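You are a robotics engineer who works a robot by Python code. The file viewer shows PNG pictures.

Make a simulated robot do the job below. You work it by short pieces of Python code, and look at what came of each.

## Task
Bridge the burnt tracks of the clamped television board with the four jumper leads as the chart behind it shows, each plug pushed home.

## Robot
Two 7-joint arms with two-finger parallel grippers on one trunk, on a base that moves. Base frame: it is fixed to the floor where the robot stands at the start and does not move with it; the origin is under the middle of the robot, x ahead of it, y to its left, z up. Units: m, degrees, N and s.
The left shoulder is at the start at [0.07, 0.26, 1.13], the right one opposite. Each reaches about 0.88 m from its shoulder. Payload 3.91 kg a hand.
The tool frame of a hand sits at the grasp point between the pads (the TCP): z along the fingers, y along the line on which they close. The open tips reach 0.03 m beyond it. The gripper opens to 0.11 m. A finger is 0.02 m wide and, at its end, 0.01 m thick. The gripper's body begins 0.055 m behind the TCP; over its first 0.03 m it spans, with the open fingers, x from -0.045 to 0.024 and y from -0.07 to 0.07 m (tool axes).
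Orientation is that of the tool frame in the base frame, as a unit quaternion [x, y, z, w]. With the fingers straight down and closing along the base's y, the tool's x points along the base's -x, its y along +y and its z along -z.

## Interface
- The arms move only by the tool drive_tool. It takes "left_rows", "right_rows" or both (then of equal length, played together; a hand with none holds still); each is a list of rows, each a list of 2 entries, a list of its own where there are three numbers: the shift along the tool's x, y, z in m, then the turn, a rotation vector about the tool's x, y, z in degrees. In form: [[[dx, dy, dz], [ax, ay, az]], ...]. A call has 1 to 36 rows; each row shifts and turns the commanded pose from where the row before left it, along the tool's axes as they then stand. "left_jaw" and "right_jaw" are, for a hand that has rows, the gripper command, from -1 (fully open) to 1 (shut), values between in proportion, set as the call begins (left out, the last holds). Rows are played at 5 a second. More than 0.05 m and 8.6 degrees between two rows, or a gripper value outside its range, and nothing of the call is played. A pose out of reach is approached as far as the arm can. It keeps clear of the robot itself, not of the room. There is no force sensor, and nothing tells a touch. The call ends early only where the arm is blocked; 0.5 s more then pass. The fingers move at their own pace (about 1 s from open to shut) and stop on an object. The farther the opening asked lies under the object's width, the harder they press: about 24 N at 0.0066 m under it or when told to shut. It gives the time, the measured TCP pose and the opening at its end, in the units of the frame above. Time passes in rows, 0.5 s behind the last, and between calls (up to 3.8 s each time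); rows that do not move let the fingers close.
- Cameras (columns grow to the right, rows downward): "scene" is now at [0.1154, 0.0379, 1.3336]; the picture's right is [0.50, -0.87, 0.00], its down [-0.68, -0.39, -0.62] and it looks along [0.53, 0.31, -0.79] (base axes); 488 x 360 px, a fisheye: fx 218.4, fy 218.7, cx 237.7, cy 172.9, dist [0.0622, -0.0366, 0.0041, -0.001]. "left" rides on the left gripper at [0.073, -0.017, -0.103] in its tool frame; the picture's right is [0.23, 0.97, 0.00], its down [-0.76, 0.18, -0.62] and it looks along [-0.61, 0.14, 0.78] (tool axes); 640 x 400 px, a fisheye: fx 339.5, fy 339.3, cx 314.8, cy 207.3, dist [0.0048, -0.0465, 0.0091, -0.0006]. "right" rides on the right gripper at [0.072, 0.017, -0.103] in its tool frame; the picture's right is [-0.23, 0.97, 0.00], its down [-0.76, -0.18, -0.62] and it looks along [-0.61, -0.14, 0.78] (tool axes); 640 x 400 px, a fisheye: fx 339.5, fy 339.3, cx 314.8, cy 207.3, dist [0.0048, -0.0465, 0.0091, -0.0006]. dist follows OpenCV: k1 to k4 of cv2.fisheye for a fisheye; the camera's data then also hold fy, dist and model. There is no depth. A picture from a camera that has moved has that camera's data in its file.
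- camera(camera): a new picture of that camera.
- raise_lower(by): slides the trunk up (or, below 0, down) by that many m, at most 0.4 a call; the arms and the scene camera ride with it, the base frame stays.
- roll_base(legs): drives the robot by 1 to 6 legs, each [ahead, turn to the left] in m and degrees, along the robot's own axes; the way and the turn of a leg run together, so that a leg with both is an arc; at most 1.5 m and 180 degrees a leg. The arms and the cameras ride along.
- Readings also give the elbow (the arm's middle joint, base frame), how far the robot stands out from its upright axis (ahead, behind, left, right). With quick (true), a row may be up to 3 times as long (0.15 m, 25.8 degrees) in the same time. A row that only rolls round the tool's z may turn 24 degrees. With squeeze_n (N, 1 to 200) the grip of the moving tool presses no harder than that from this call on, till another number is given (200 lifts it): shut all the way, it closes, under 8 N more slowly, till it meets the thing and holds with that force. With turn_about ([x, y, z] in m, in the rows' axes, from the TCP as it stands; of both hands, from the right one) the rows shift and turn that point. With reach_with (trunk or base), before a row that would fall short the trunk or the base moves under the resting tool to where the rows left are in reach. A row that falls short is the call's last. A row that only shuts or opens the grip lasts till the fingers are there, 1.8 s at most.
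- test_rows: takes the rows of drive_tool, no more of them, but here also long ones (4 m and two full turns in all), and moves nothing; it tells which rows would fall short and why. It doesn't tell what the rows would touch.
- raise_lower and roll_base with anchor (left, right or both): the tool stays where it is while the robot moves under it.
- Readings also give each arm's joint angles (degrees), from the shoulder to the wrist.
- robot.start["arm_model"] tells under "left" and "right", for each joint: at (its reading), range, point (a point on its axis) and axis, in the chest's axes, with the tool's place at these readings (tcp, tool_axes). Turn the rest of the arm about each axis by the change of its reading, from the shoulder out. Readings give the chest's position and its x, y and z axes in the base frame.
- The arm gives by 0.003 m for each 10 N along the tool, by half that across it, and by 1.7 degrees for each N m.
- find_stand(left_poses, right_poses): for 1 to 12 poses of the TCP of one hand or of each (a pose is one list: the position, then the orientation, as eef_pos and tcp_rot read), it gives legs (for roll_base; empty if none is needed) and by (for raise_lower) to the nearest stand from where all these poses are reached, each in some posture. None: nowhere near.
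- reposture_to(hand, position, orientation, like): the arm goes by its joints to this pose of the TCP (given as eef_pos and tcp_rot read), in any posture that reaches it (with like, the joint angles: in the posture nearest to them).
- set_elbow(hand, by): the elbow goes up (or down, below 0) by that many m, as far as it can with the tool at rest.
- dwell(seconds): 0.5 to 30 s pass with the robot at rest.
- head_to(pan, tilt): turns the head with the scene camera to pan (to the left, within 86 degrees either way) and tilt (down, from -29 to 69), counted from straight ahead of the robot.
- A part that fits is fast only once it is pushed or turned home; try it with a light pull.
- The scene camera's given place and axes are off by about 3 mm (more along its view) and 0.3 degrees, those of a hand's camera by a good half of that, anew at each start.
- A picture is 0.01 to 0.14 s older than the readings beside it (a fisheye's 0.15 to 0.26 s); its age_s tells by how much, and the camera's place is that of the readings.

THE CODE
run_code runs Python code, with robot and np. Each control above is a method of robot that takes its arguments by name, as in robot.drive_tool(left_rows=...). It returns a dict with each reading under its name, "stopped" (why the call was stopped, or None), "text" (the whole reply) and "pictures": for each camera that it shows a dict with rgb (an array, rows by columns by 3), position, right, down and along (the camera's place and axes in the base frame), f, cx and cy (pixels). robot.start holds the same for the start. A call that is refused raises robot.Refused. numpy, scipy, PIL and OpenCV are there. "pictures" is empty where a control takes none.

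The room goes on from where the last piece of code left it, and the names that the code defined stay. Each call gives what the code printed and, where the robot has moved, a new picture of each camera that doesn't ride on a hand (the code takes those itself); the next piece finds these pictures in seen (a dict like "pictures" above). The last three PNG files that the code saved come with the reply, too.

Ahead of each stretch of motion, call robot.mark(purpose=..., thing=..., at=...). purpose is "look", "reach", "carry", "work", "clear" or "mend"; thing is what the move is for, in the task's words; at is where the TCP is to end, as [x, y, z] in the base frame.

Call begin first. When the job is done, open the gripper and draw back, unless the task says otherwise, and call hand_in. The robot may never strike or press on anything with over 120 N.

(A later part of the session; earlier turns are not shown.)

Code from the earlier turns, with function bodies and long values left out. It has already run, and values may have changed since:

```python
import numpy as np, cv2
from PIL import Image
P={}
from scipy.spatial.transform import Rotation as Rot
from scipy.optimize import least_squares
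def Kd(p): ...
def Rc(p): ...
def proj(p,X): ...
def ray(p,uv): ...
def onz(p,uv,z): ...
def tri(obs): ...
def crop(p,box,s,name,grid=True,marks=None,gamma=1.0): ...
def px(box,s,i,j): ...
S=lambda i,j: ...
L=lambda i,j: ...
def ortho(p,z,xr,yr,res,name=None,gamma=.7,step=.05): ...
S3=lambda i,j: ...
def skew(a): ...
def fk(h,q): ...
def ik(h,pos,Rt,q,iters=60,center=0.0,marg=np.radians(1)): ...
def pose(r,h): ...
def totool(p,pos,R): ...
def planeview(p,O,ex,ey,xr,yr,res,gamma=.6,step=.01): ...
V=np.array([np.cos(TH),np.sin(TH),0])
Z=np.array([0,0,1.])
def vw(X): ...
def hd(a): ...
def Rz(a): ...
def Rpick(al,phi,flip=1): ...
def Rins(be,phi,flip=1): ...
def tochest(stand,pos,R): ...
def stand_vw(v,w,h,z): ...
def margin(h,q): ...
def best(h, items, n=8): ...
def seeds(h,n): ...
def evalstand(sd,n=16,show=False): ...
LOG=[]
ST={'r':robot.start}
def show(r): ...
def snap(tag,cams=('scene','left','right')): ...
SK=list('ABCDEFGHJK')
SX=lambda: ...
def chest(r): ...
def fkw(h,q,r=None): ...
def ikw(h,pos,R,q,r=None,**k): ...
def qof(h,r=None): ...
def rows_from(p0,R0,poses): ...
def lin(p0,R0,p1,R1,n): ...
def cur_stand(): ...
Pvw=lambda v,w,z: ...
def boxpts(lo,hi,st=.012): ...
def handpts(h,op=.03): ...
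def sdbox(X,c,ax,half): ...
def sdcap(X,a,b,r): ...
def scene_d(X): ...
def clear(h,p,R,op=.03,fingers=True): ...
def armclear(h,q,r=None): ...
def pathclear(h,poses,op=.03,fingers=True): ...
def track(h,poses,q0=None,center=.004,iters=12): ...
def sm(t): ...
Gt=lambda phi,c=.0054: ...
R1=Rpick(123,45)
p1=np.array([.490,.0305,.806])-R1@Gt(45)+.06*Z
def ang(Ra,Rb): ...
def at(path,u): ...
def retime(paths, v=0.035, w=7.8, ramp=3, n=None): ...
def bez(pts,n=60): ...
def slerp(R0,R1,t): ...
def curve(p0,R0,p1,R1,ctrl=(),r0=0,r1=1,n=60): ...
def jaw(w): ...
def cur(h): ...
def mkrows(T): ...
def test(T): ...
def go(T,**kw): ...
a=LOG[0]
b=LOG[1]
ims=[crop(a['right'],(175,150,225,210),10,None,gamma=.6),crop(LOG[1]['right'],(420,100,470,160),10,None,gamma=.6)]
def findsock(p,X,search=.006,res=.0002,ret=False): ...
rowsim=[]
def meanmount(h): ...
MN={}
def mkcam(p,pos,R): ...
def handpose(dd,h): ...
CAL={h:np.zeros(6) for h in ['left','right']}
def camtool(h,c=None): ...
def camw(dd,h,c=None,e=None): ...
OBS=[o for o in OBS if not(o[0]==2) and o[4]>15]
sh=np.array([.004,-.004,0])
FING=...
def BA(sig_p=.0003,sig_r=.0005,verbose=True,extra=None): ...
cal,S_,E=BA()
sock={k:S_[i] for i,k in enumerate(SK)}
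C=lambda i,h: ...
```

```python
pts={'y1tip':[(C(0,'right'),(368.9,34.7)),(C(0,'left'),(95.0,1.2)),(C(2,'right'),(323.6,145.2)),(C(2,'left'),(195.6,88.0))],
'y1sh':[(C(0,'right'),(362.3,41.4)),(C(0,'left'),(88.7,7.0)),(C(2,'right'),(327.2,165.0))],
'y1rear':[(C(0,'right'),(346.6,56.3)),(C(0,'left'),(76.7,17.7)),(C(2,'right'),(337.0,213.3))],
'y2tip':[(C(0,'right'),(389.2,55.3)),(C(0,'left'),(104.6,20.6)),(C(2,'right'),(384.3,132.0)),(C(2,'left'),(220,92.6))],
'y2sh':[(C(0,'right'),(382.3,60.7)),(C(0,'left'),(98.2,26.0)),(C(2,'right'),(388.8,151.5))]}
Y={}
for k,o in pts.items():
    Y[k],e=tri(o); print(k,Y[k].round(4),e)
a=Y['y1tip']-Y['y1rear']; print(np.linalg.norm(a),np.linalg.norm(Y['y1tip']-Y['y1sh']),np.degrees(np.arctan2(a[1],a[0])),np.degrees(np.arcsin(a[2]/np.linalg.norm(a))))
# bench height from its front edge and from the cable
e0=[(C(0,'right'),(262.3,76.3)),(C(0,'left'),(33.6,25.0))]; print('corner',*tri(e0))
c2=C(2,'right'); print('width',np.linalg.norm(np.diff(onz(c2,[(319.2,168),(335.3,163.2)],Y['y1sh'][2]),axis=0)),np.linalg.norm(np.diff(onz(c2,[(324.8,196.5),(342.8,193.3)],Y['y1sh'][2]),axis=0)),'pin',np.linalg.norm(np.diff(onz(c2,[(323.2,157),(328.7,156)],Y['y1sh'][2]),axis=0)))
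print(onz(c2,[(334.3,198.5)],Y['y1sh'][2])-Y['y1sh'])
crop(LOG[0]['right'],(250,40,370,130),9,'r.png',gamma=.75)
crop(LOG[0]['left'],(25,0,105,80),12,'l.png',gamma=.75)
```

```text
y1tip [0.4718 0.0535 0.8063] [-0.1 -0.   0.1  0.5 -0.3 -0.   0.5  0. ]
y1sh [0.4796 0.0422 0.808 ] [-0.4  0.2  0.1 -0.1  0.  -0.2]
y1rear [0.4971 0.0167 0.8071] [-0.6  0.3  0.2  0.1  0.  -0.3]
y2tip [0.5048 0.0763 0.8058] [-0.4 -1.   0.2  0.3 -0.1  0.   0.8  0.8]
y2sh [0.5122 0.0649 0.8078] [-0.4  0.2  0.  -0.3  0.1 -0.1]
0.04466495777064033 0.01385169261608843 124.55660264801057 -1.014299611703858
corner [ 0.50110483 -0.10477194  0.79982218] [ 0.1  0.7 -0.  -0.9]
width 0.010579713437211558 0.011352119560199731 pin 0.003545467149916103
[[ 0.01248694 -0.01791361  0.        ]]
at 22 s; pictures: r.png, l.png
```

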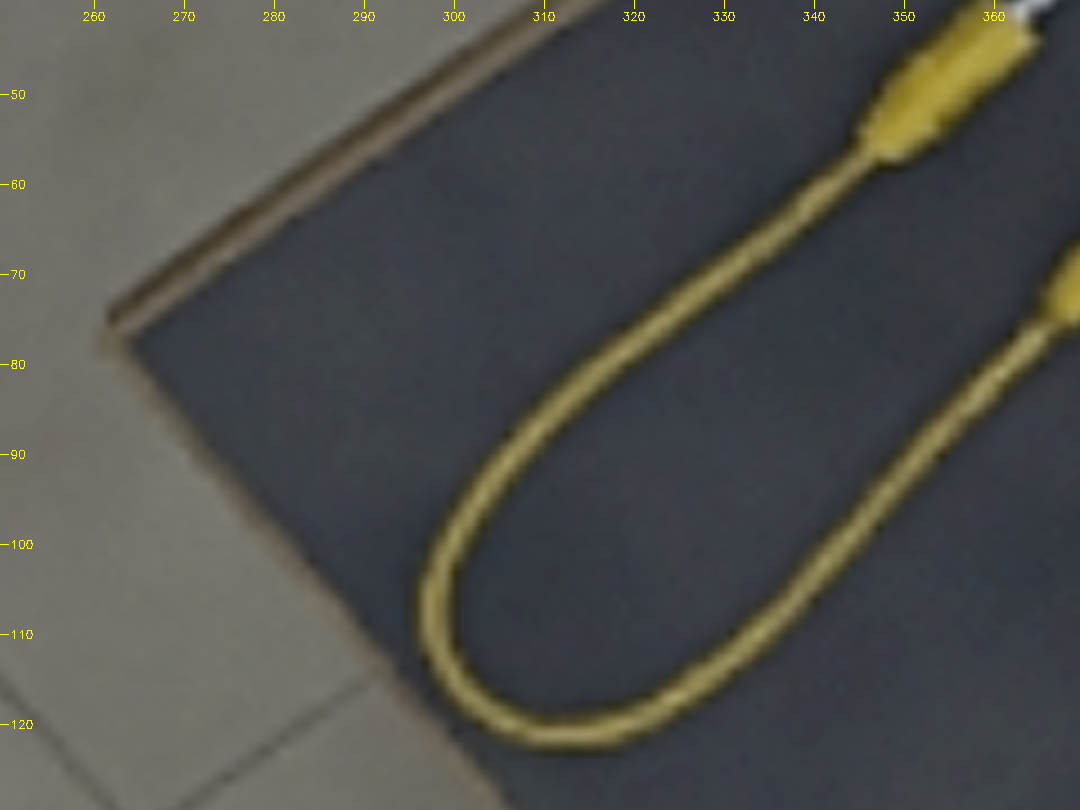

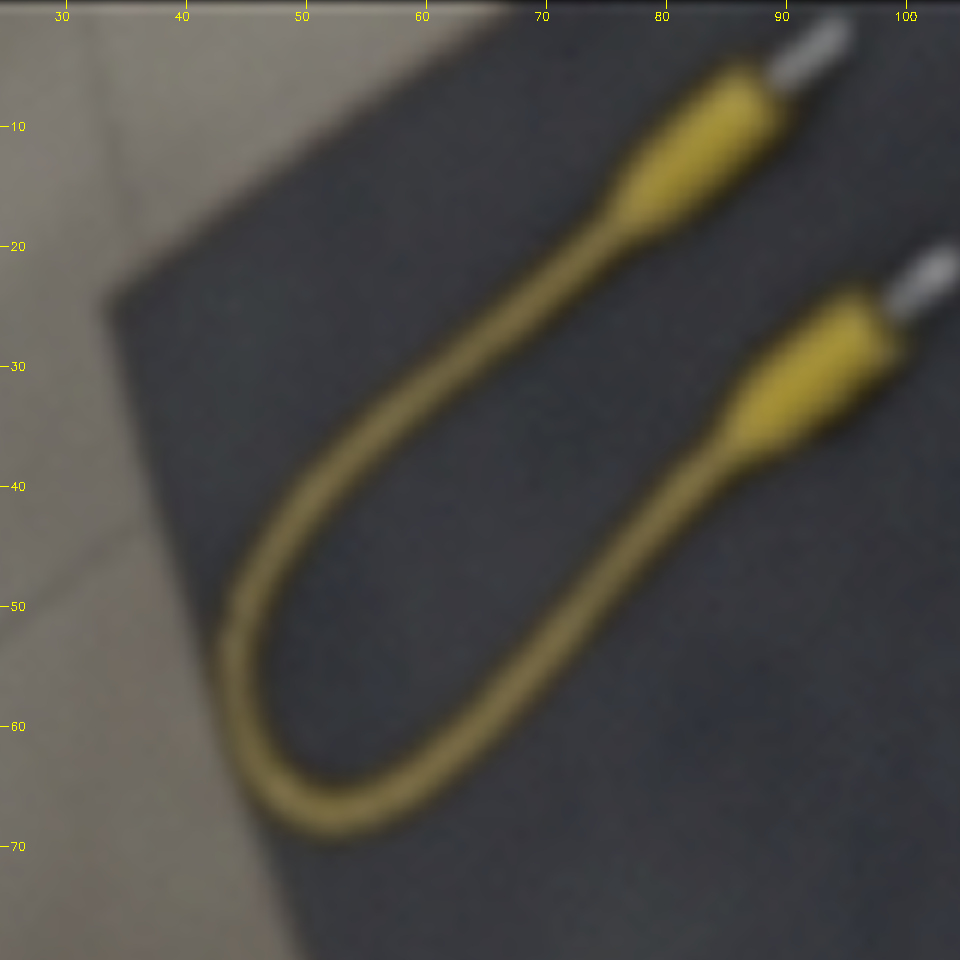

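```python
def cur(h): return handpose(LOG[-1],h)
def go(T,tag='',**kw):
    rows=mkrows(T); t=robot.test_rows(**rows)['text']
    if 'every row is in reach' not in t: print('NOT RUN',t); return None
    r=robot.drive_tool(**rows,**kw); ST['r']=r; show(r); snap(tag); print('LOG',len(LOG)-1)
    for h,P_ in T.items():
        p,R=cur(h); print('  err',h,((p-P_[-1][0])*1000).round(2),np.degrees(Rot.from_matrix(R@P_[-1][1].T).as_rotvec()).round(2))
    return r
def mark(purpose,thing,at): robot.mark(purpose=purpose,thing=thing,at=[round(float(x),4) for x in at])
PIN,BODY,BOOT,RB,RP=.014,.022,.009,.0055,.0019
def plugwire(tip,a):
    a=a/np.linalg.norm(a); u=np.cross(a,[.3,.5,.81]); u/=np.linalg.norm(u); v=np.cross(a,u); th=np.linspace(0,2*np.pi,25)
    ring=lambda s,r: tip-a*s+r*(np.outer(np.cos(th),u)+np.outer(np.sin(th),v))
    return [ring(.001,RP*.8),ring(PIN,RP),ring(PIN,RB),ring(PIN+BODY,RB),ring(PIN+BODY+BOOT,.0033),np.array([tip,tip-a*(PIN+BODY+BOOT)])]
def sockwire(X):
    th=np.linspace(0,2*np.pi,25); c=np.c_[np.cos(th),np.sin(th),0*th]; return [X+.0022*c,X+.0062*c]
def view(c,X,half=.035,wires=(),size=600,gamma=.7,up=None):
    # a perspective close-up of camera c about the point X, upright in the room
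    dv=X-c['position']; D=np.linalg.norm(dv); dv=dv/D; up=Z if up is None else up
    ex=np.cross(dv,up); ex/=np.linalg.norm(ex); ey=np.cross(dv,ex); res=2*half/size
    g=(np.arange(size)-size/2+.5)*res; XX,YY=np.meshgrid(g,g)
    uv=proj(c,X+XX.ravel()[:,None]*ex+YY.ravel()[:,None]*ey).reshape(size,size,2).astype(np.float32)
    im=cv2.remap((255*(c['rgb']/255.)**gamma).astype(np.uint8),uv[...,0],uv[...,1],cv2.INTER_CUBIC)
    def to(Pt):
        q=Pt-c['position']; q=q*(D/(q@dv))[:,None]+c['position']-X; return np.c_[q@ex,q@ey]/res+size/2-.5
    for w_ in wires:
        cv2.polylines(im,[np.round(to(np.atleast_2d(w_))*16).astype(np.int32)],False,(255,0,255),1,cv2.LINE_AA,4)
    back=lambda i,j: proj(c,X+(i-size/2+.5)*res*ex+(j-size/2+.5)*res*ey)[0]
    VW.append((c,back)); return im
VW=[]
def save(ims,name): Image.fromarray(np.hstack(ims)).save(name)
ZP=.8072
al=124.5; Rg=Rpick(al,45); sh=np.array([.4796,.0422,ZP]); pg=sh-.013*hd(al)-Rg@Gt(45,.005)
p0,R0=cur('right'); print(pg-p0,clear('right',pg,Rg,.034))
mark('reach','first plug of the yellow jumper lead',pg)
T=retime({'right':curve(p0,R0,pg,Rg,[pg+.025*Z],0,.7)},v=.018,ramp=2); print(len(T['right']))
r=go(T,'y at')
c=C(-1,'right'); wires=plugwire(sh+PIN*hd(al),hd(al))
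VW=[]; save([view(c,sh-.008*hd(al),.035,up=hd(al)),view(c,sh-.008*hd(al),.035,wires,up=hd(al))],'r.png')
save([view(C(-1,'left'),sh,.05)],'l.png')
```

```text
[-0.00134501  0.00199939 -0.05875822] {'table': 0.002, 'board': 0.052, 'chart': 0.272, 'wall': 0.359, 'rods': 0.396, 'sock': 0.11}
6
t 23.1 stopped None base [0.206, -0.1239, 54.7] chest [0.2075, -0.124, 1.3267]
  left [0.3798, 0.3929, 1.0493] [0.384, 0.872, -0.122, 0.276] 0.11 [91.2, 38.8, -103.8, 97.5, -50.2, 22.8, 51.6]
  right [0.4945, 0.0213, 0.8309] [0.428, 0.818, 0.181, -0.339] 0.0335 [46.2, 50.3, -121.1, 120.3, 12.5, -24.7, -142.0]
LOG 3
  err right [-1.07  1.25 -1.54] [ 0.43 -0.18  0.06]
at 23 s; pictures: scene, r.png, l.png
```

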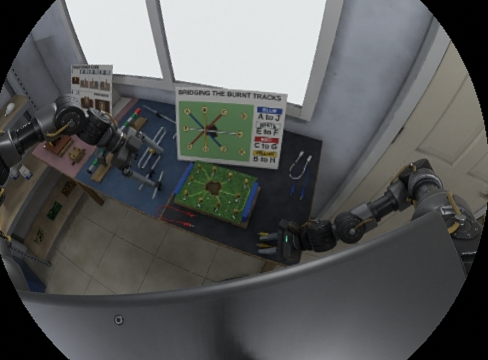

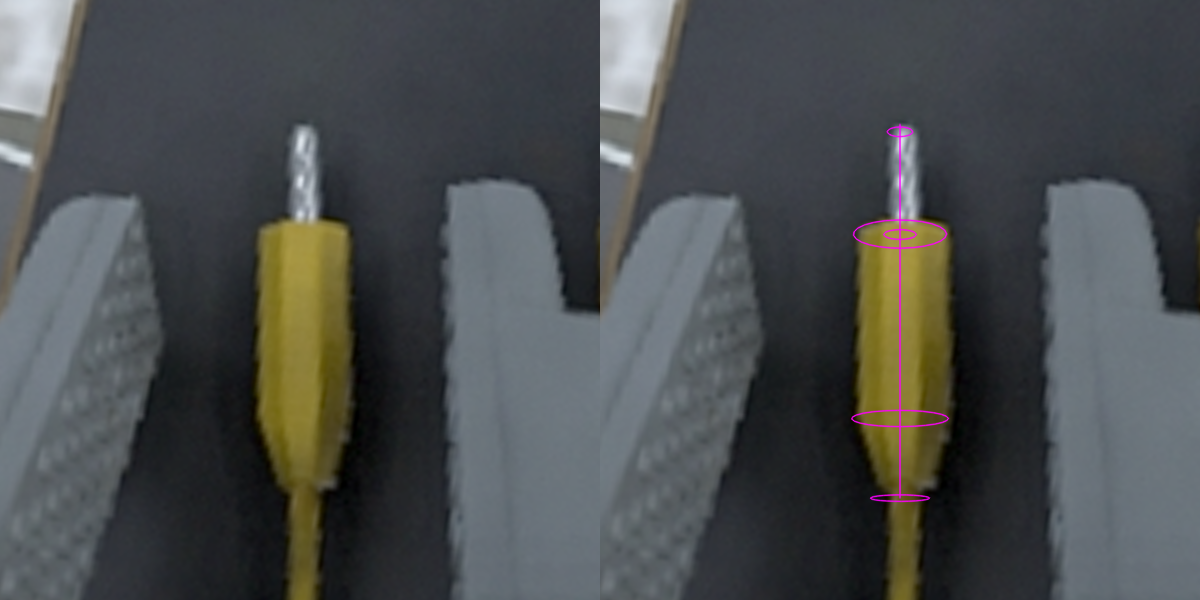

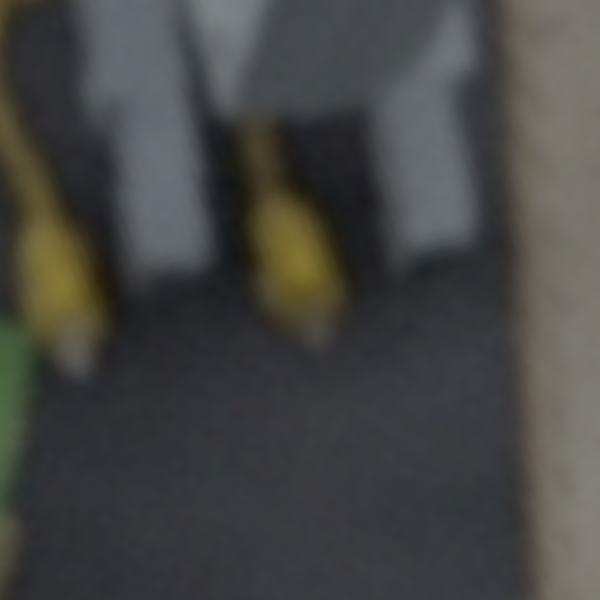

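```python
d=snap('y at2'); show(d['r']); 
for i in [2,3,4]:
    p,R=handpose(LOG[i],'right'); pr,Rr=pose(LOG[i]['r'],'right'); pf,Rf,_=fkw('right',qof('right',LOG[i]['r']),LOG[i]['r'])
    print(i,p.round(4),'read-cam',((pr-p)*1000).round(1),np.degrees(Rot.from_matrix(Rr@R.T).as_rotvec()).round(2),'fk-cam',((pf[0]-p)*1000).round(1),np.degrees(Rot.from_matrix(Rf[0]@R.T).as_rotvec()).round(2),LOG[i]['right']['age_s'])
    p,R=handpose(LOG[i],'left'); print('   left',p.round(4),Rot.from_matrix(R).as_quat().round(4),LOG[i]['r']['left_eef_pos'])
print(pg)
c=C(-1,'right')
VW=[]; save([view(c,sh-.008*hd(al),.035,up=hd(al)),view(c,sh-.008*hd(al),.035,wires,up=hd(al))],'r.png')
```

```text
t 23.1 stopped None base [0.206, -0.1239, 54.7] chest [0.2075, -0.124, 1.3267]
  left [0.3798, 0.3929, 1.0493] [0.384, 0.872, -0.122, 0.276] 0.11 [91.2, 38.8, -103.8, 97.5, -50.2, 22.8, 51.6]
  right [0.4945, 0.0213, 0.8309] [0.428, 0.818, 0.181, -0.339] 0.0335 [46.2, 50.3, -121.1, 120.3, 12.5, -24.7, -142.0]
2 [0.4963 0.0178 0.8892] read-cam [-0.1 -0.7 -1.6] [ 0.08 -0.01  0.02] fk-cam [ 1.2 -0.3 -0.8] [ 0.02 -0.08 -0.04] 0.232
   left [0.3794 0.393  1.0513] [ 0.3849  0.8723 -0.1216  0.2759] [0.3798, 0.393, 1.0495]
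3 [0.4939 0.0211 0.8289] read-cam [0.6 0.2 2. ] [-0.07  0.01  0.06] fk-cam [-0.3  0.   0.5] [-0.03  0.11 -0.02] 0.225
   left [0.3794 0.3929 1.0511] [ 0.3848  0.8723 -0.1217  0.2759] [0.3798, 0.3929, 1.0493]
4 [0.4939 0.0211 0.8289] read-cam [0.6 0.2 2. ] [-0.07  0.01  0.06] fk-cam [-0.3  0.   0.5] [-0.03  0.11 -0.02] 0.225
   left [0.3794 0.3929 1.0511] [ 0.3848  0.8723 -0.1217  0.2759] [0.3798, 0.3929, 1.0493]
[0.49497347 0.01983146 0.83048427]
at 23 s; pictures: r.png
```

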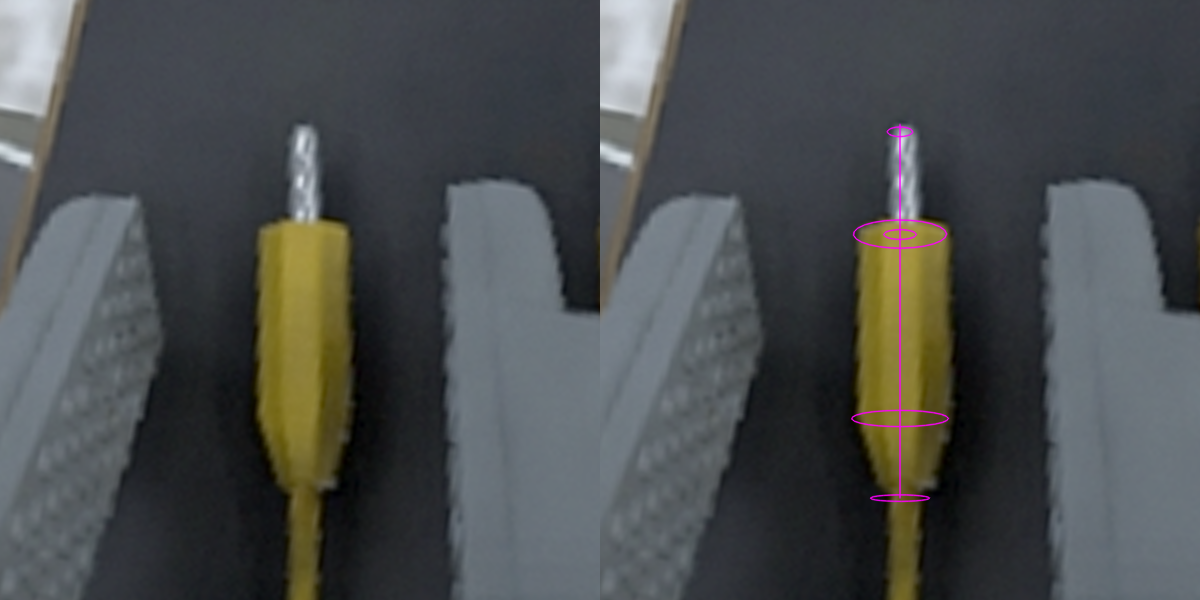

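```python
def grip(h,w,tag='',n=1,**kw):
    r=robot.drive_tool(**{h+'_rows':[[[0,0,0],[0,0,0]]]*n,h+'_jaw':jaw(w)},**kw); ST['r']=r; show(r); snap(tag); print('LOG',len(LOG)-1); return r
r=grip('right',0,'y closed')
print(cur('right')[0].round(4))
c=C(-1,'right')
VW=[]; save([view(c,sh-.008*hd(al),.035,up=hd(al)),view(c,sh-.008*hd(al),.035,wires,up=hd(al))],'r.png')
save([view(C(-1,'left'),sh,.05)],'l.png')
```

```text
t 23.9 stopped None base [0.206, -0.1239, 54.7] chest [0.2075, -0.1241, 1.3267]
  left [0.3798, 0.3929, 1.0494] [0.384, 0.872, -0.122, 0.276] 0.11 [91.2, 38.8, -103.8, 97.6, -50.2, 22.8, 51.6]
  right [0.4946, 0.0212, 0.8308] [0.428, 0.818, 0.181, -0.339] 0.009 [46.2, 50.4, -121.1, 120.3, 12.5, -24.7, -142.0]
LOG 5
[0.4939 0.021  0.8288]
at 24 s; pictures: scene, r.png, l.png
```

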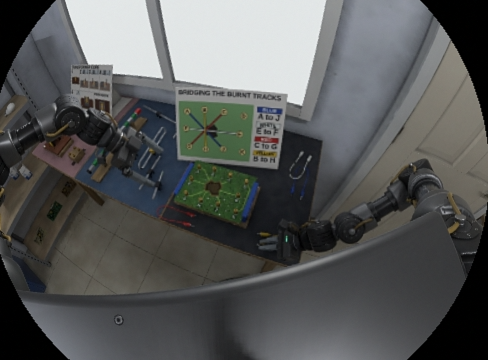

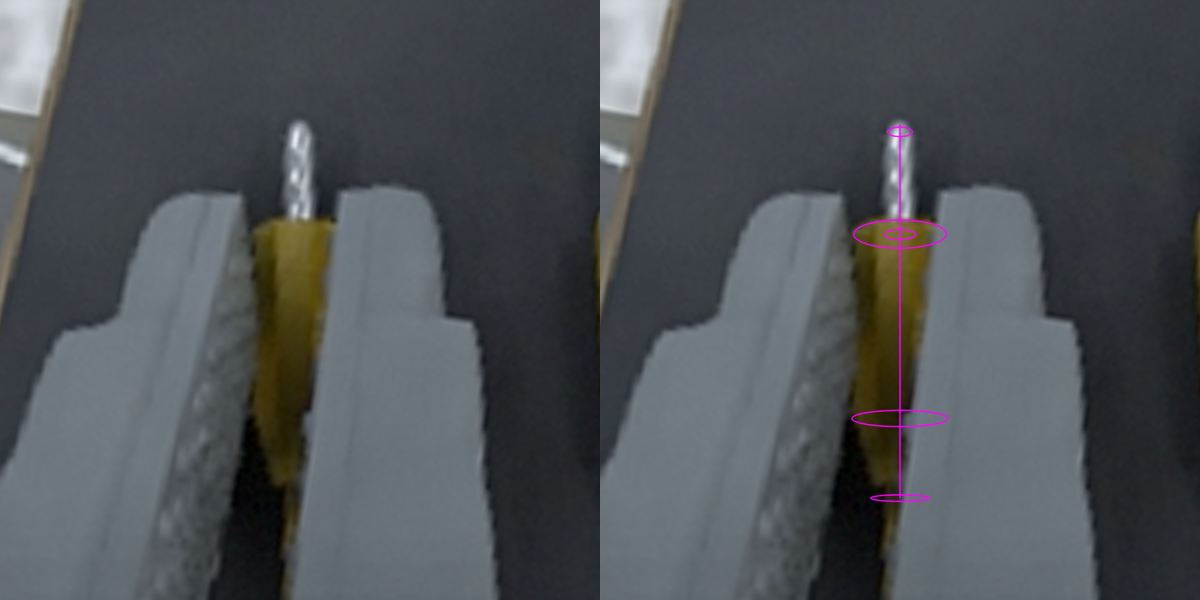

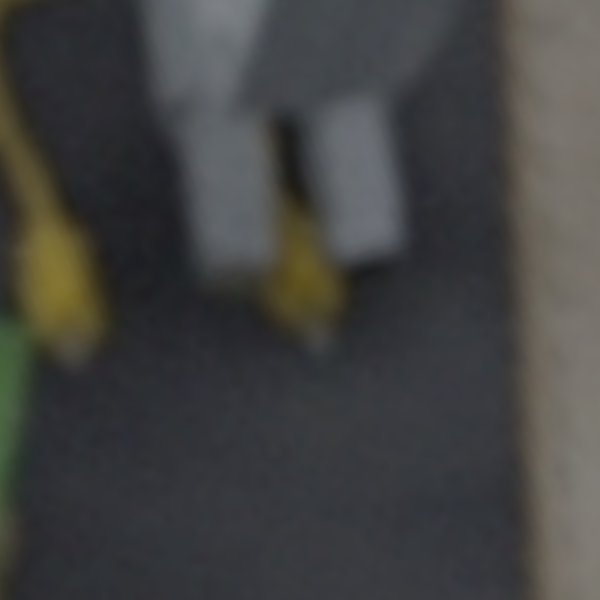

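```python
def inhand(h,tip,a,i=-1):
    p,R=handpose(LOG[i],h); return R.T@(tip-p),R.T@a
HELD={}
HELD['right']=inhand('right',sh+(PIN+.0004)*hd(al),hd(al)); print(HELD)
from scipy.interpolate import PchipInterpolator, CubicSpline
def rollz(a): return Rot.from_euler('z',a,degrees=True).as_matrix()
def Rhp(head,down,roll):
    # fingers point along heading, 'down' degrees under the level; roll 0: camera on top, +-180: camera below
    return Rpick(head,90-down)@rollz(roll)
def keypath(keys,Gp,n=120):
    # keys: (t, point, heading, down, roll); point Gp of the tool follows the spline
    t=np.array([k[0] for k in keys],float); Y_=np.array([np.r_[k[1],k[2:]] for k in keys]); f=PchipInterpolator(t,Y_)
    out=[]
    for y in f(np.linspace(t[0],t[-1],n+1)):
        R=Rhp(*y[3:]); out.append((y[:3]-R@Gp,R))
    return out
def hdr(R,roll_near=0):
    z=R[:,2]; head=np.degrees(np.arctan2(z[1],z[0])); down=np.degrees(np.arcsin(-z[2])); M=Rpick(head,90-down).T@R
    roll=np.degrees(np.arctan2(M[1,0],M[0,0])); roll+=360*np.round((roll_near-roll)/360); return head,down,roll
def report(h,poses,op=.012,step=4,q0=None):
    qs,es=track(h,poses,q0); print(h,'n',len(poses),'err',es.max().round(4),'margin',margin(h,qs).min().round(1)); print(np.degrees(qs[list(range(0,len(qs)-1,step))+[-1]]).round(0))
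    print(pathclear(h,poses,op),armclear(h,qs)); return qs
Gp=Gt(45,.0065); p0,R0=cur('right'); g0=p0+R0@Gp; h0=hdr(R0); print(h0,vw(g0))
keys=[(0,g0,*h0),(.12,g0+.07*Z+.005*V,h0[0],46,0),(.33,Pvw(.56,-.135,1.05),124,55,-10),(.55,Pvw(.58,-.07,1.18),122,55,-70),(.78,Pvw(.545,.03,1.21),118,50,-135),(1,Pvw(.53,.07,1.20),112,45,-180)]
T=retime({'right':keypath(keys,Gp)},v=.03,w=8.2,ramp=4)
qs=report('right',T['right']); print(test(T) if len(T['right'])<=36 else 'long')
print(np.array([np.r_[vw(p+R@Gp),(p+R@Gp)[2]] for p,R in T['right'][::3]]).round(3))
```

```text
{'right': (array([0.0127752 , 0.00017311, 0.04364065]), array([0.70401546, 0.00095669, 0.710184  ]))}
(np.float64(124.18498751950939), np.float64(44.74923820665479), np.float64(-0.5253127654268736)) [ 0.462 -0.154]
right n 34 err 0.2719 margin 1.0
[[  46.   50. -121.  120.   12.  -25. -142.]
 [  57.   56. -119.  135.    0.  -34. -132.]
 [  88.   56. -121.  143.  -28.  -28. -101.]
 [ 116.   49. -125.  143.  -34.  -12.  -96.]
 [ 124.   45. -119.  140.  -38.   -2. -118.]
 [ 126.   40. -115.  136.  -39.    0. -145.]
 [ 124.   32. -112.  133.  -38.   -4. -171.]
 [ 103.   24.  -69.  142.  -83.  -13. -171.]
 [  95.   10.  -61.  143.  -83.  -24. -171.]
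 [  93.   10.  -57.  143.  -83.  -21. -171.]]
{'table': 0.002, 'board': 0.055, 'chart': 0.271, 'wall': 0.253, 'rods': 0.397, 'sock': 0.108} {'table': 0.104, 'board': 0.18, 'chart': 0.323, 'wall': 0.134, 'rods': 0.516, 'sock': 0.219}
right hand would fall short: row 26, 27, 28, 29, 30, 31, 32 (row 26: joint 7 at its end (1 is at the shoulder); short by 0.008 m and 6.0 degrees; another posture of the arm reaches the last pose; with reach_with the robot looks for a place from which the rows are in reach)
[[ 0.462 -0.154  0.808]
 [ 0.466 -0.154  0.865]
 [ 0.499 -0.153  0.943]
 [ 0.547 -0.144  1.016]
 [ 0.566 -0.118  1.095]
 [ 0.574 -0.094  1.148]
 [ 0.58  -0.07   1.18 ]
 [ 0.574 -0.033  1.196]
 [ 0.555  0.009  1.207]
 [ 0.541  0.041  1.21 ]
 [ 0.532  0.065  1.205]
 [ 0.53   0.07   1.2  ]]
at 24 s; pictures: scene
```

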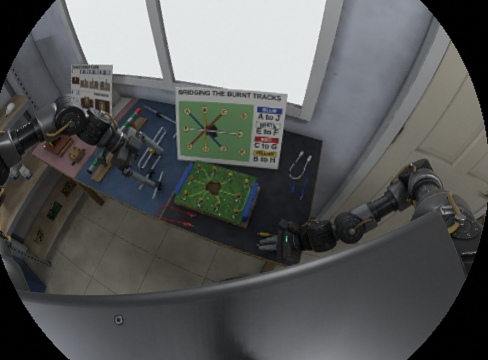

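```python
sd=cur_stand()
for G in [Pvw(.50,-.14,.95),Pvw(.53,-.12,1.06),Pvw(.55,-.10,1.12),Pvw(.58,-.05,1.18),Pvw(.62,.05,1.2)]:
    print(vw(G),G[2])
    for dn in [30,45,60,75]:
        items=[]
        for he in [110,125,140,155,170]:
            R=Rhp(he,dn,40); items.append((sd,G-R@Gp,R))
        m,q=best('right',items,14); print('   down',dn,m.round(0),q[m.argmax()].round(0))
```

```text
[ 0.5  -0.14] 0.95
   down 30 [ 6. 11. 18. 25. 32.] [  61.   53.  -93.  112.  -42.   27. -109.]
   down 45 [ 1.  5. 11. 17. 23.] [  64.   50.  -90.  121.  -52.   11. -101.]
   down 60 [-1.  3.  7. 11. 16.] [  83.   42. -110.  128.  -48.   -2.  -86.]
   down 75 [ 2.  4.  6.  8. 11.] [  93.   28. -120.  133.  -52.  -13.  -69.]
[ 0.53 -0.12] 1.06
   down 30 [-1.  2. 10. 18. 27.] [ 76.  55. -91. 117. -44.  34. -95.]
   down 45 [-1. -1.  5. 13. 20.] [ 82.  51. -90. 124. -53.  23. -88.]
   down 60 [-1. -1.  4.  9. 14.] [  96.   43. -101.  130.  -55.   13.  -77.]
   down 75 [ 1.  2.  5.  7. 10.] [ 112.   29. -118.  134.  -50.    6.  -64.]
[ 0.55 -0.1 ] 1.12
   down 30 [-1.  1. 10. 19. 28.] [ 82.  53. -87. 116. -47.  40. -89.]
   down 45 [-1. -1.  7. 15. 23.] [ 95.  49. -95. 121. -50.  31. -82.]
   down 60 [-1.  2.  7. 13. 18.] [ 107.   42. -103.  126.  -54.   23.  -74.]
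   down 75 [ 4.  7.  9. 12. 15.] [ 117.   31. -111.  129.  -55.   18.  -65.]
[ 0.58 -0.05] 1.18
   down 30 [-1.  7. 17. 27. 37.] [ 95.  46. -95. 107. -41.  47. -82.]
   down 45 [ 2.  9. 17. 26. 34.] [ 107.   41. -103.  110.  -45.   41.  -79.]
   down 60 [ 9. 13. 19. 25. 31.] [ 117.   34. -109.  113.  -50.   35.  -75.]
   down 75 [18. 20. 23. 26. 29.] [ 124.   25. -113.  115.  -54.   31.  -70.]
[0.62 0.05] 1.2
   down 30 [17. 25. 36. 47. 46.] [ 94.  37. -91.  97. -37.  37. -70.]
   down 45 [22. 29. 38. 44. 40.] [ 107.   31. -103.   97.  -40.   35.  -66.]
   down 60 [31. 36. 37. 36. 34.] [ 116.   26. -107.  102.  -47.   24.  -47.]
   down 75 [30. 30. 31. 30. 30.] [ 124.   14. -115.   96.  -53.   31.  -46.]
at 24 s; pictures: none, as the robot has not moved
```

```python
keys=[(0,g0,*h0),(.1,g0+.06*Z+.005*V,132,43,0),(.3,Pvw(.505,-.125,1.0),158,38,8),(.48,Pvw(.525,-.11,1.13),163,40,35),(.72,Pvw(.585,-.02,1.2),148,52,105),(1,Pvw(.63,.075,1.2),128,65,180)]
T=retime({'right':keypath(keys,Gp)},v=.03,w=8.2,ramp=4)
qs=report('right',T['right']); print(test(T) if len(T['right'])<=36 else 'long')
print(np.array([np.r_[vw(p+R@Gp),(p+R@Gp)[2]] for p,R in T['right'][::3]]).round(3))
def handgap(pa,Ra,pb,Rb,ha='left',hb='right',oa=.11,ob=.012):
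    from scipy.spatial import cKDTree
    A=np.vstack(handpts(ha,oa))@Ra.T+pa; B=np.vstack(handpts(hb,ob))@Rb.T+pb; return round(float(cKDTree(A).query(B)[0].min()),3)
print(min(handgap(*cur('left'),p,R) for p,R in T['right']))
if len(T['right'])<=36 and margin('right',qs).min()>8:
    mark('carry','yellow jumper lead',T['right'][-1][0]); r=go(T,'y lifted')
    d=LOG[-1]
    Image.fromarray(d['right']['rgb']).resize((1280,800),Image.LANCZOS).save('r.png'); Image.fromarray(d['left']['rgb']).resize((1280,800),Image.LANCZOS).save('l.png')
    crop(d['scene'],(130,60,330,240),6,'s.png',gamma=.75)
```

```text
right n 37 err 0.0 margin 14.0
[[  46.   51. -121.  120.   12.  -25. -142.]
 [  62.   56. -120.  130.   -6.  -16. -135.]
 [  84.   55. -115.  128.  -26.   12. -119.]
 [ 100.   55. -107.  130.  -35.   25.  -83.]
 [ 107.   50. -103.  125.  -39.   27.  -44.]
 [ 110.   44. -101.  120.  -43.   25.   -9.]
 [ 111.   38. -100.  115.  -48.   22.   23.]
 [ 112.   32. -100.  110.  -52.   19.   55.]
 [ 113.   25. -100.  103.  -57.   18.   87.]
 [ 113.   21. -100.   99.  -59.   18.  102.]]
{'table': 0.002, 'board': 0.055, 'chart': 0.238, 'wall': 0.231, 'rods': 0.397, 'sock': 0.107} {'table': 0.104, 'board': 0.18, 'chart': 0.26, 'wall': 0.144, 'rods': 0.516, 'sock': 0.219}
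long
[[ 0.462 -0.154  0.808]
 [ 0.467 -0.154  0.867]
 [ 0.491 -0.137  0.95 ]
 [ 0.51  -0.121  1.035]
 [ 0.523 -0.112  1.121]
 [ 0.541 -0.09   1.162]
 [ 0.56  -0.062  1.185]
 [ 0.577 -0.034  1.198]
 [ 0.591 -0.007  1.2  ]
 [ 0.604  0.018  1.2  ]
 [ 0.616  0.043  1.2  ]
 [ 0.627  0.067  1.2  ]
 [ 0.63   0.075  1.2  ]]
0.184
at 24 s; pictures: none, as the robot has not moved
```

```python
T=retime({'right':keypath(keys,Gp)},v=.03,w=8.4,ramp=4,n=36)
rw=np.array(mkrows(T)['right_rows']); print(np.linalg.norm(rw,axis=2).max(0))
mark('carry','yellow jumper lead',T['right'][-1][0]); r=go(T,'y lifted')
def pics(d=None,box=(130,60,330,240)):
    d=d or LOG[-1]
    Image.fromarray(d['right']['rgb']).resize((1280,800),Image.LANCZOS).save('r.png'); Image.fromarray(d['left']['rgb']).resize((1280,800),Image.LANCZOS).save('l.png')
    crop(d['scene'],box,6,'s.png',gamma=.75)
pics()
```

```text
[0.03027927 8.47810871]
t 31.4 stopped None base [0.206, -0.1239, 54.7] chest [0.2073, -0.1239, 1.3271]
  left [0.3797, 0.393, 1.0494] [0.384, 0.872, -0.122, 0.276] 0.11 [91.2, 38.7, -103.8, 97.5, -50.2, 22.7, 51.6]
  right [0.5687, 0.2976, 1.2217] [0.876, -0.432, -0.195, -0.093] 0.009 [111.8, 21.6, -98.1, 98.2, -61.0, 17.2, 101.3]
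LOG 6
  err right [ 4.22  1.48 -0.42] [-0.22  0.23 -0.3 ]
at 32 s; pictures: scene, r.png, l.png, s.png
```

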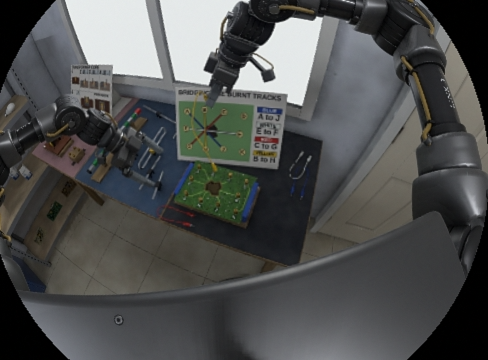

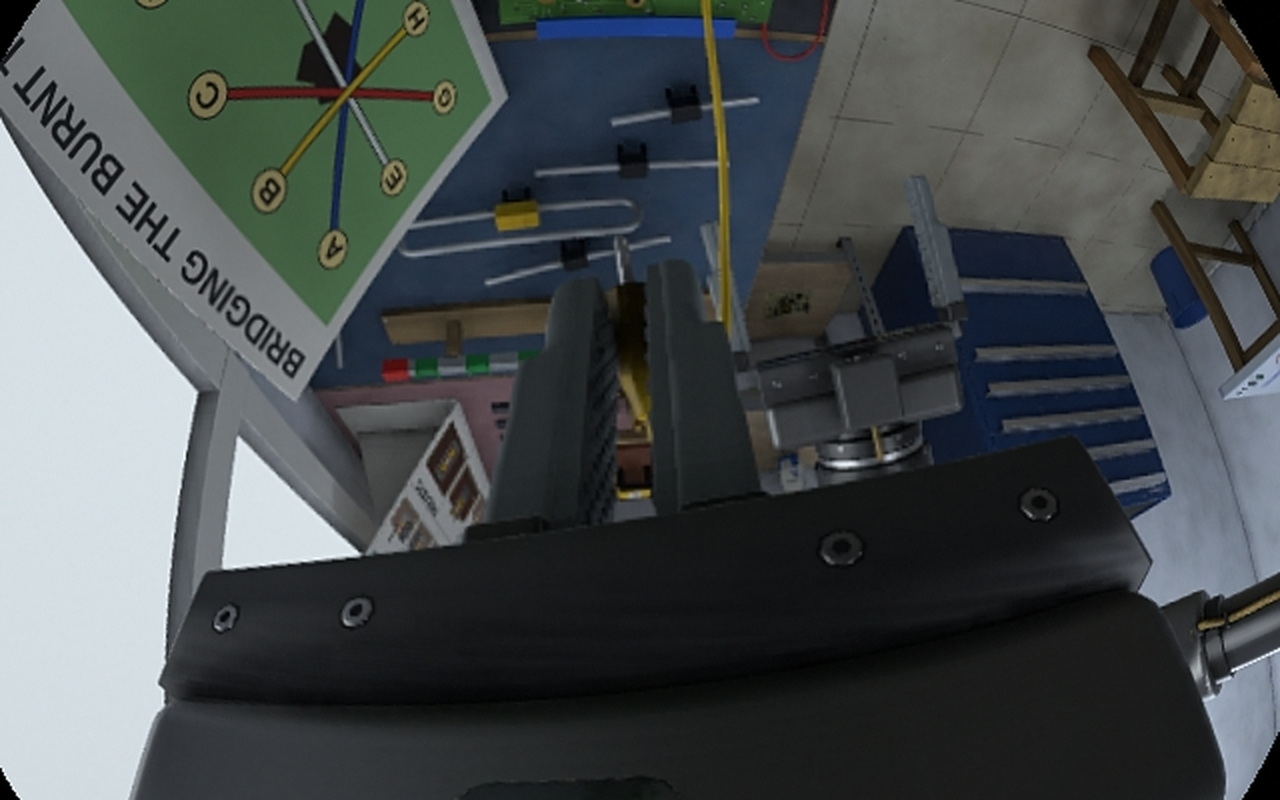

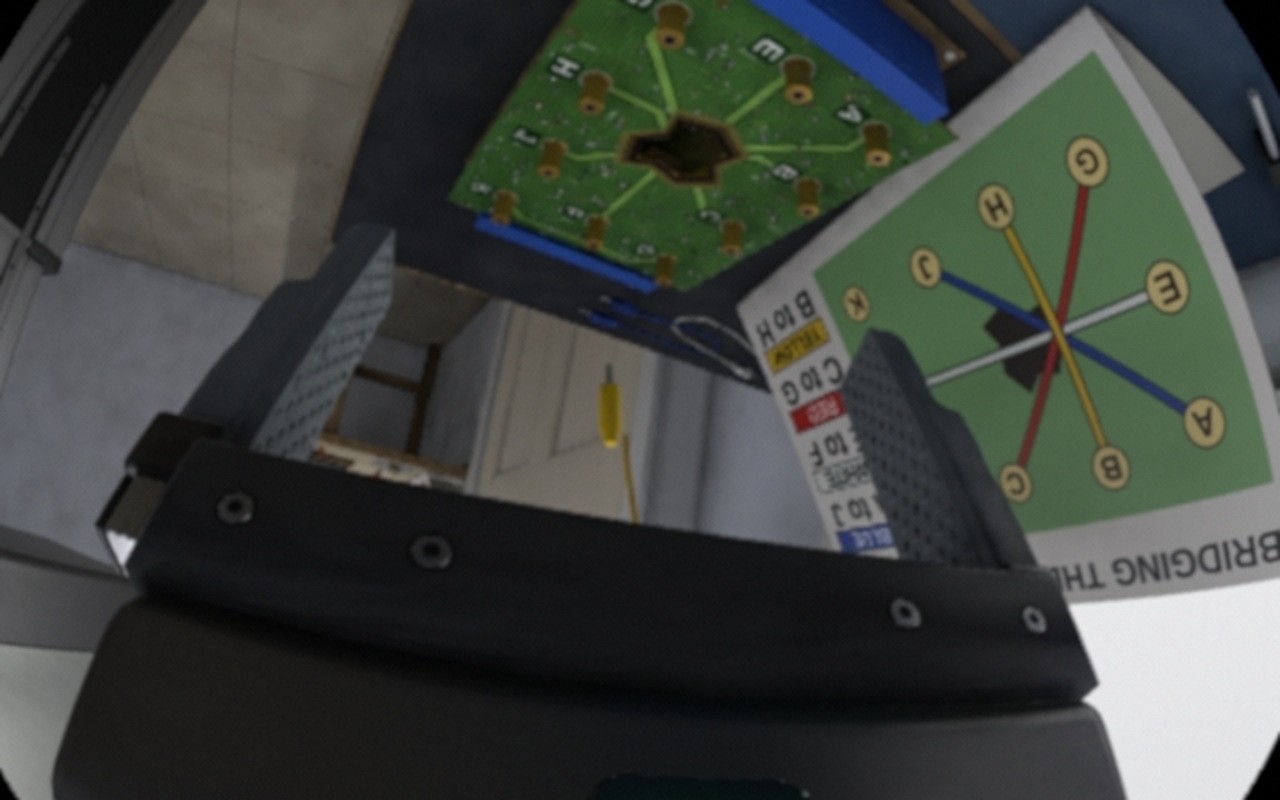

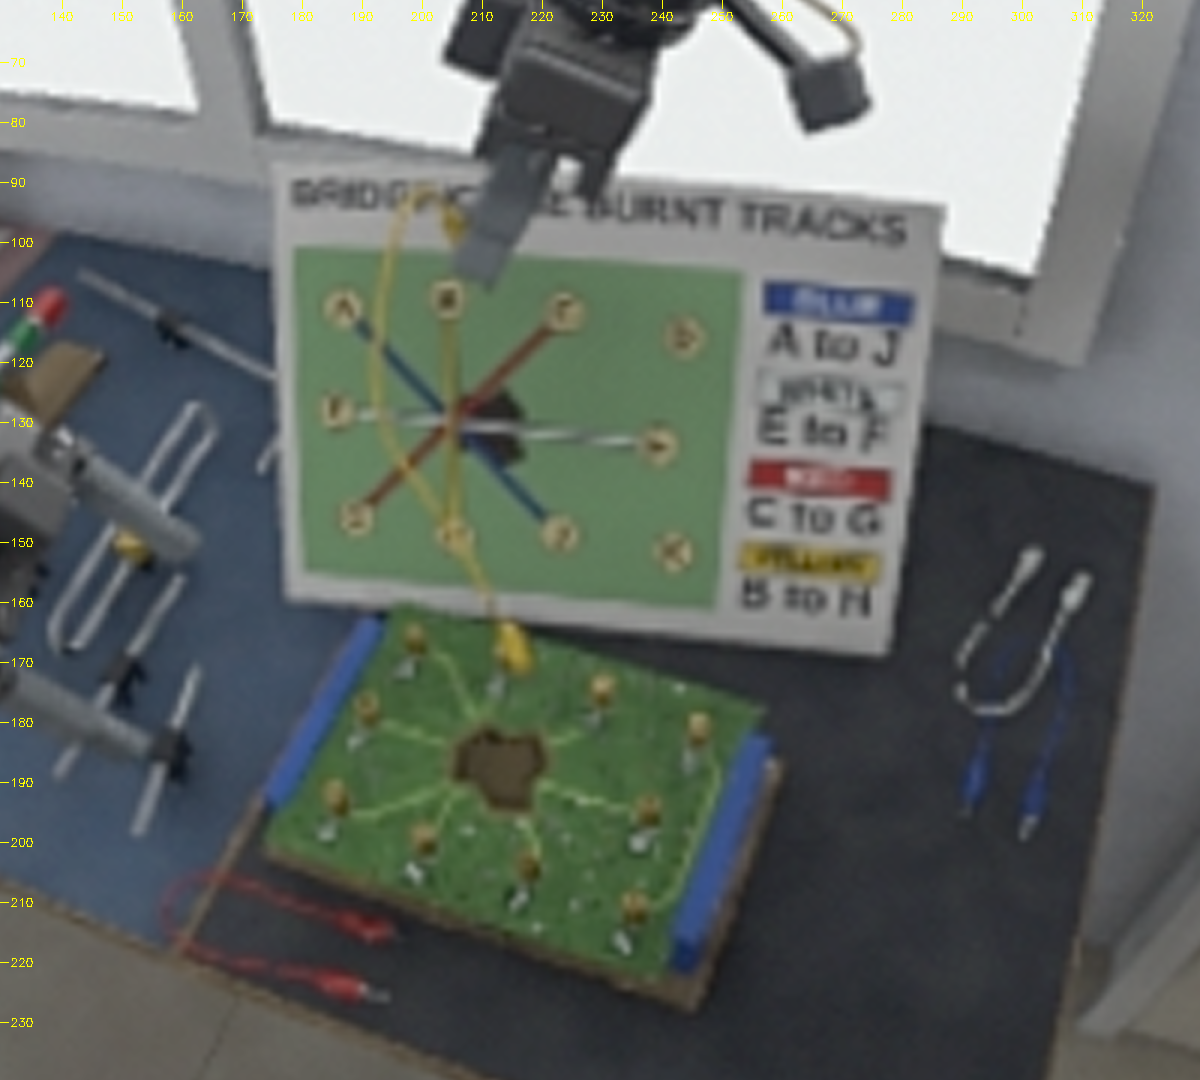

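```python
def H4(p,R): M=np.eye(4); M[:3,:3]=R; M[:3,3]=p; return M
def dif(A,B): return ((A[:3,3]-B[:3,3])*1000).round(2),np.degrees(Rot.from_matrix(A[:3,:3]@B[:3,:3].T).as_rotvec()).round(2)
inv=np.linalg.inv
m1=inv(H4(np.array([0.4871, 0.2379, 1.369]),Rot.from_quat([-0.46, 0.888, 0.0, 0.0]).as_matrix()))@H4(p1,R1)
m2=inv(H4(*handpose(LOG[2],'right')))@H4(pg,Rg); m3=inv(H4(*handpose(LOG[5],'right')))@H4(*T['right'][-1])
d=snap('y hang'); show(d['r'])
A=H4(*handpose(LOG[1],'right'))
for m,i in [(m1,2),(m2,3),(m3,6),(np.eye(4),7)]:
    A=A@m; print(i,'cam-chain',dif(H4(*handpose(LOG[i],'right')),A),'read-chain',dif(H4(*pose(LOG[i]['r'],'right')),A))
save([crop(LOG[i]['left'],(270,165,340,265),8,None,gamma=.75) for i in (6,7)],'l.png')
save([crop(LOG[i]['scene'],(180,80,240,185),8,None,gamma=.75) for i in (6,7)],'s.png')
save([crop(LOG[i]['right'],(270,90,380,230),5,None,gamma=.6) for i in (5,7)],'r.png')
```

```text
t 31.4 stopped None base [0.206, -0.1239, 54.7] chest [0.2073, -0.1239, 1.3271]
  left [0.3797, 0.393, 1.0494] [0.384, 0.872, -0.122, 0.276] 0.11 [91.2, 38.7, -103.8, 97.5, -50.2, 22.7, 51.6]
  right [0.5687, 0.2976, 1.2217] [0.876, -0.432, -0.195, -0.093] 0.009 [111.8, 21.6, -98.1, 98.2, -61.0, 17.2, 101.3]
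2 cam-chain (array([ 0.52, -0.75, -0.27]), array([-0.13, -0.02,  0.02])) read-chain (array([ 0.4 , -1.48, -1.92]), array([-0.06, -0.03,  0.04]))
3 cam-chain (array([-0.53,  0.36, -1.82]), array([ 0.3 , -0.2 ,  0.08])) read-chain (array([0.07, 0.58, 0.14]), array([ 0.22, -0.19,  0.14]))
6 cam-chain (array([ 1.99, -0.13, -0.73]), array([ 0.06,  0.04, -0.22])) read-chain (array([ 2.43, -0.13,  0.65]), array([ 0.04,  0.03, -0.35]))
7 cam-chain (array([ 1.94, -0.15, -0.72]), array([ 0.07,  0.03, -0.18])) read-chain (array([ 2.43, -0.13,  0.65]), array([ 0.04,  0.03, -0.35]))
at 35 s; pictures: l.png, s.png, r.png
```

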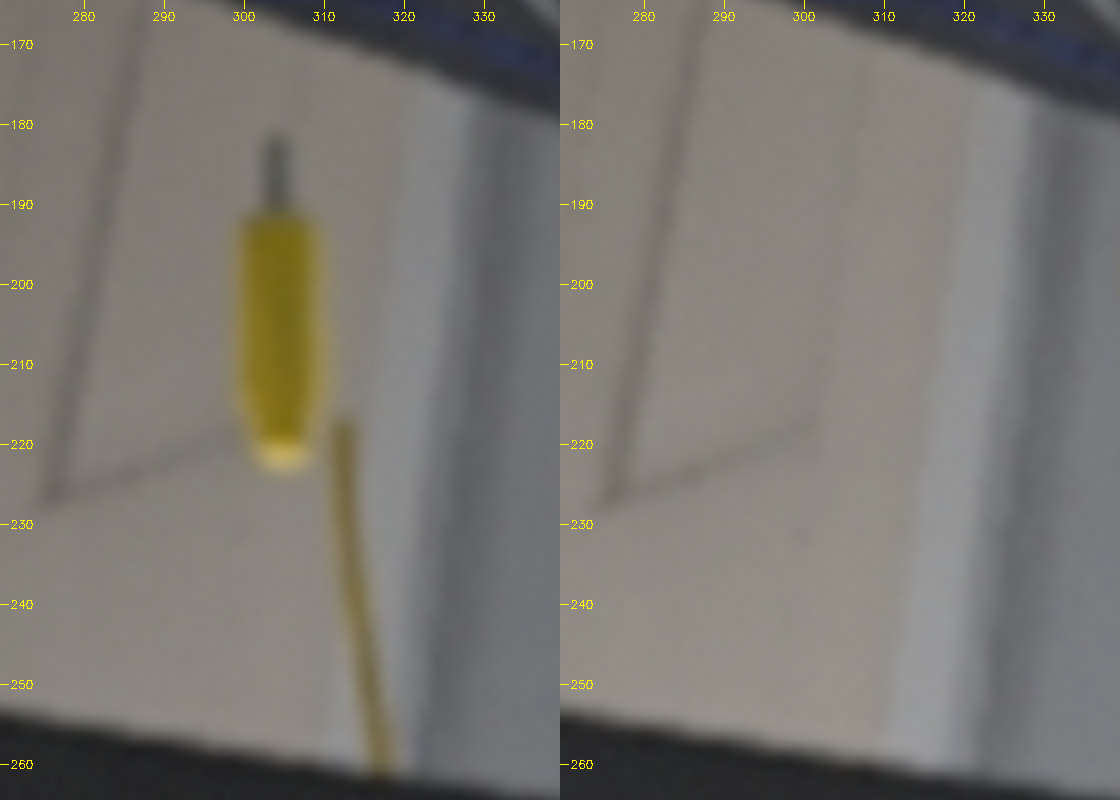

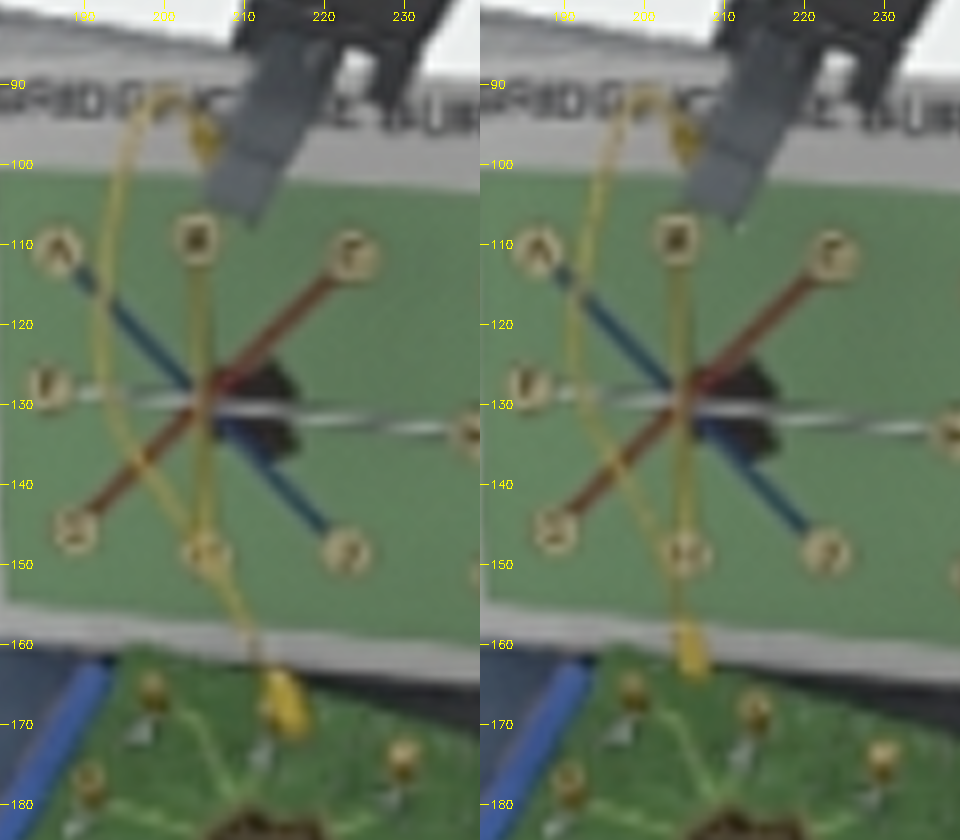

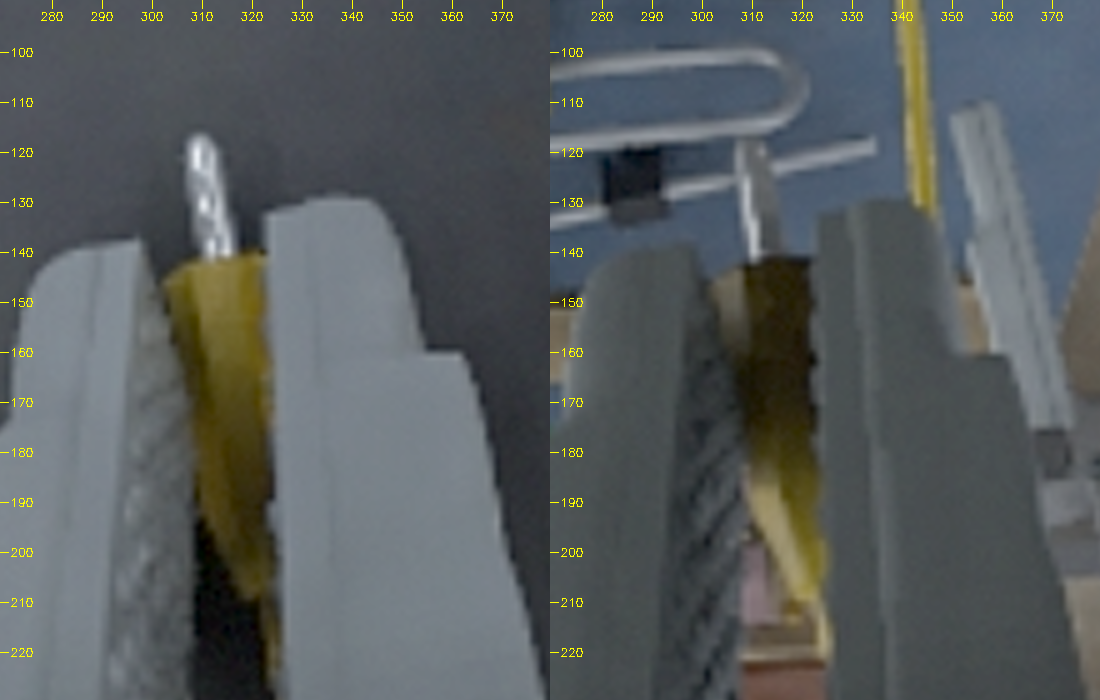

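```python
def yel(img):
    f=img.astype(np.float32); return (f[...,0]+f[...,1])/2-f[...,2]-1.5*np.abs(f[...,0]-f[...,1]*1.1)
ims=[];ims2=[]; seq=[]
for k in range(8):
    if k: r=robot.dwell(seconds=.6); ST['r']=r
    a=robot.camera(camera='left'); b=robot.camera(camera='scene'); seq.append((ST['r']['clock'],a['pictures']['left'],b['pictures']['scene']))
    ims.append(crop(a['pictures']['left'],(250,165,420,265),2,None,gamma=.75)); ims2.append(crop(b['pictures']['scene'],(185,130,235,185),6,None,gamma=.75))
    print(ST['r']['clock'],a['text'][:80].replace('\n',' '),a['pictures']['left']['age_s'])
Image.fromarray(np.vstack([np.hstack(ims[:4]),np.hstack(ims[4:])])).save('l.png')
Image.fromarray(np.vstack([np.hstack(ims2[:4]),np.hstack(ims2[4:])])).save('s.png')
```

```text
31.4 taken 0.239
35.5 taken 0.236
36.1 taken 0.233
36.7 taken 0.23
37.3 taken 0.227
37.9 taken 0.258
38.5 taken 0.255
39.1 taken 0.253
at 39 s; pictures: scene, l.png, s.png
```

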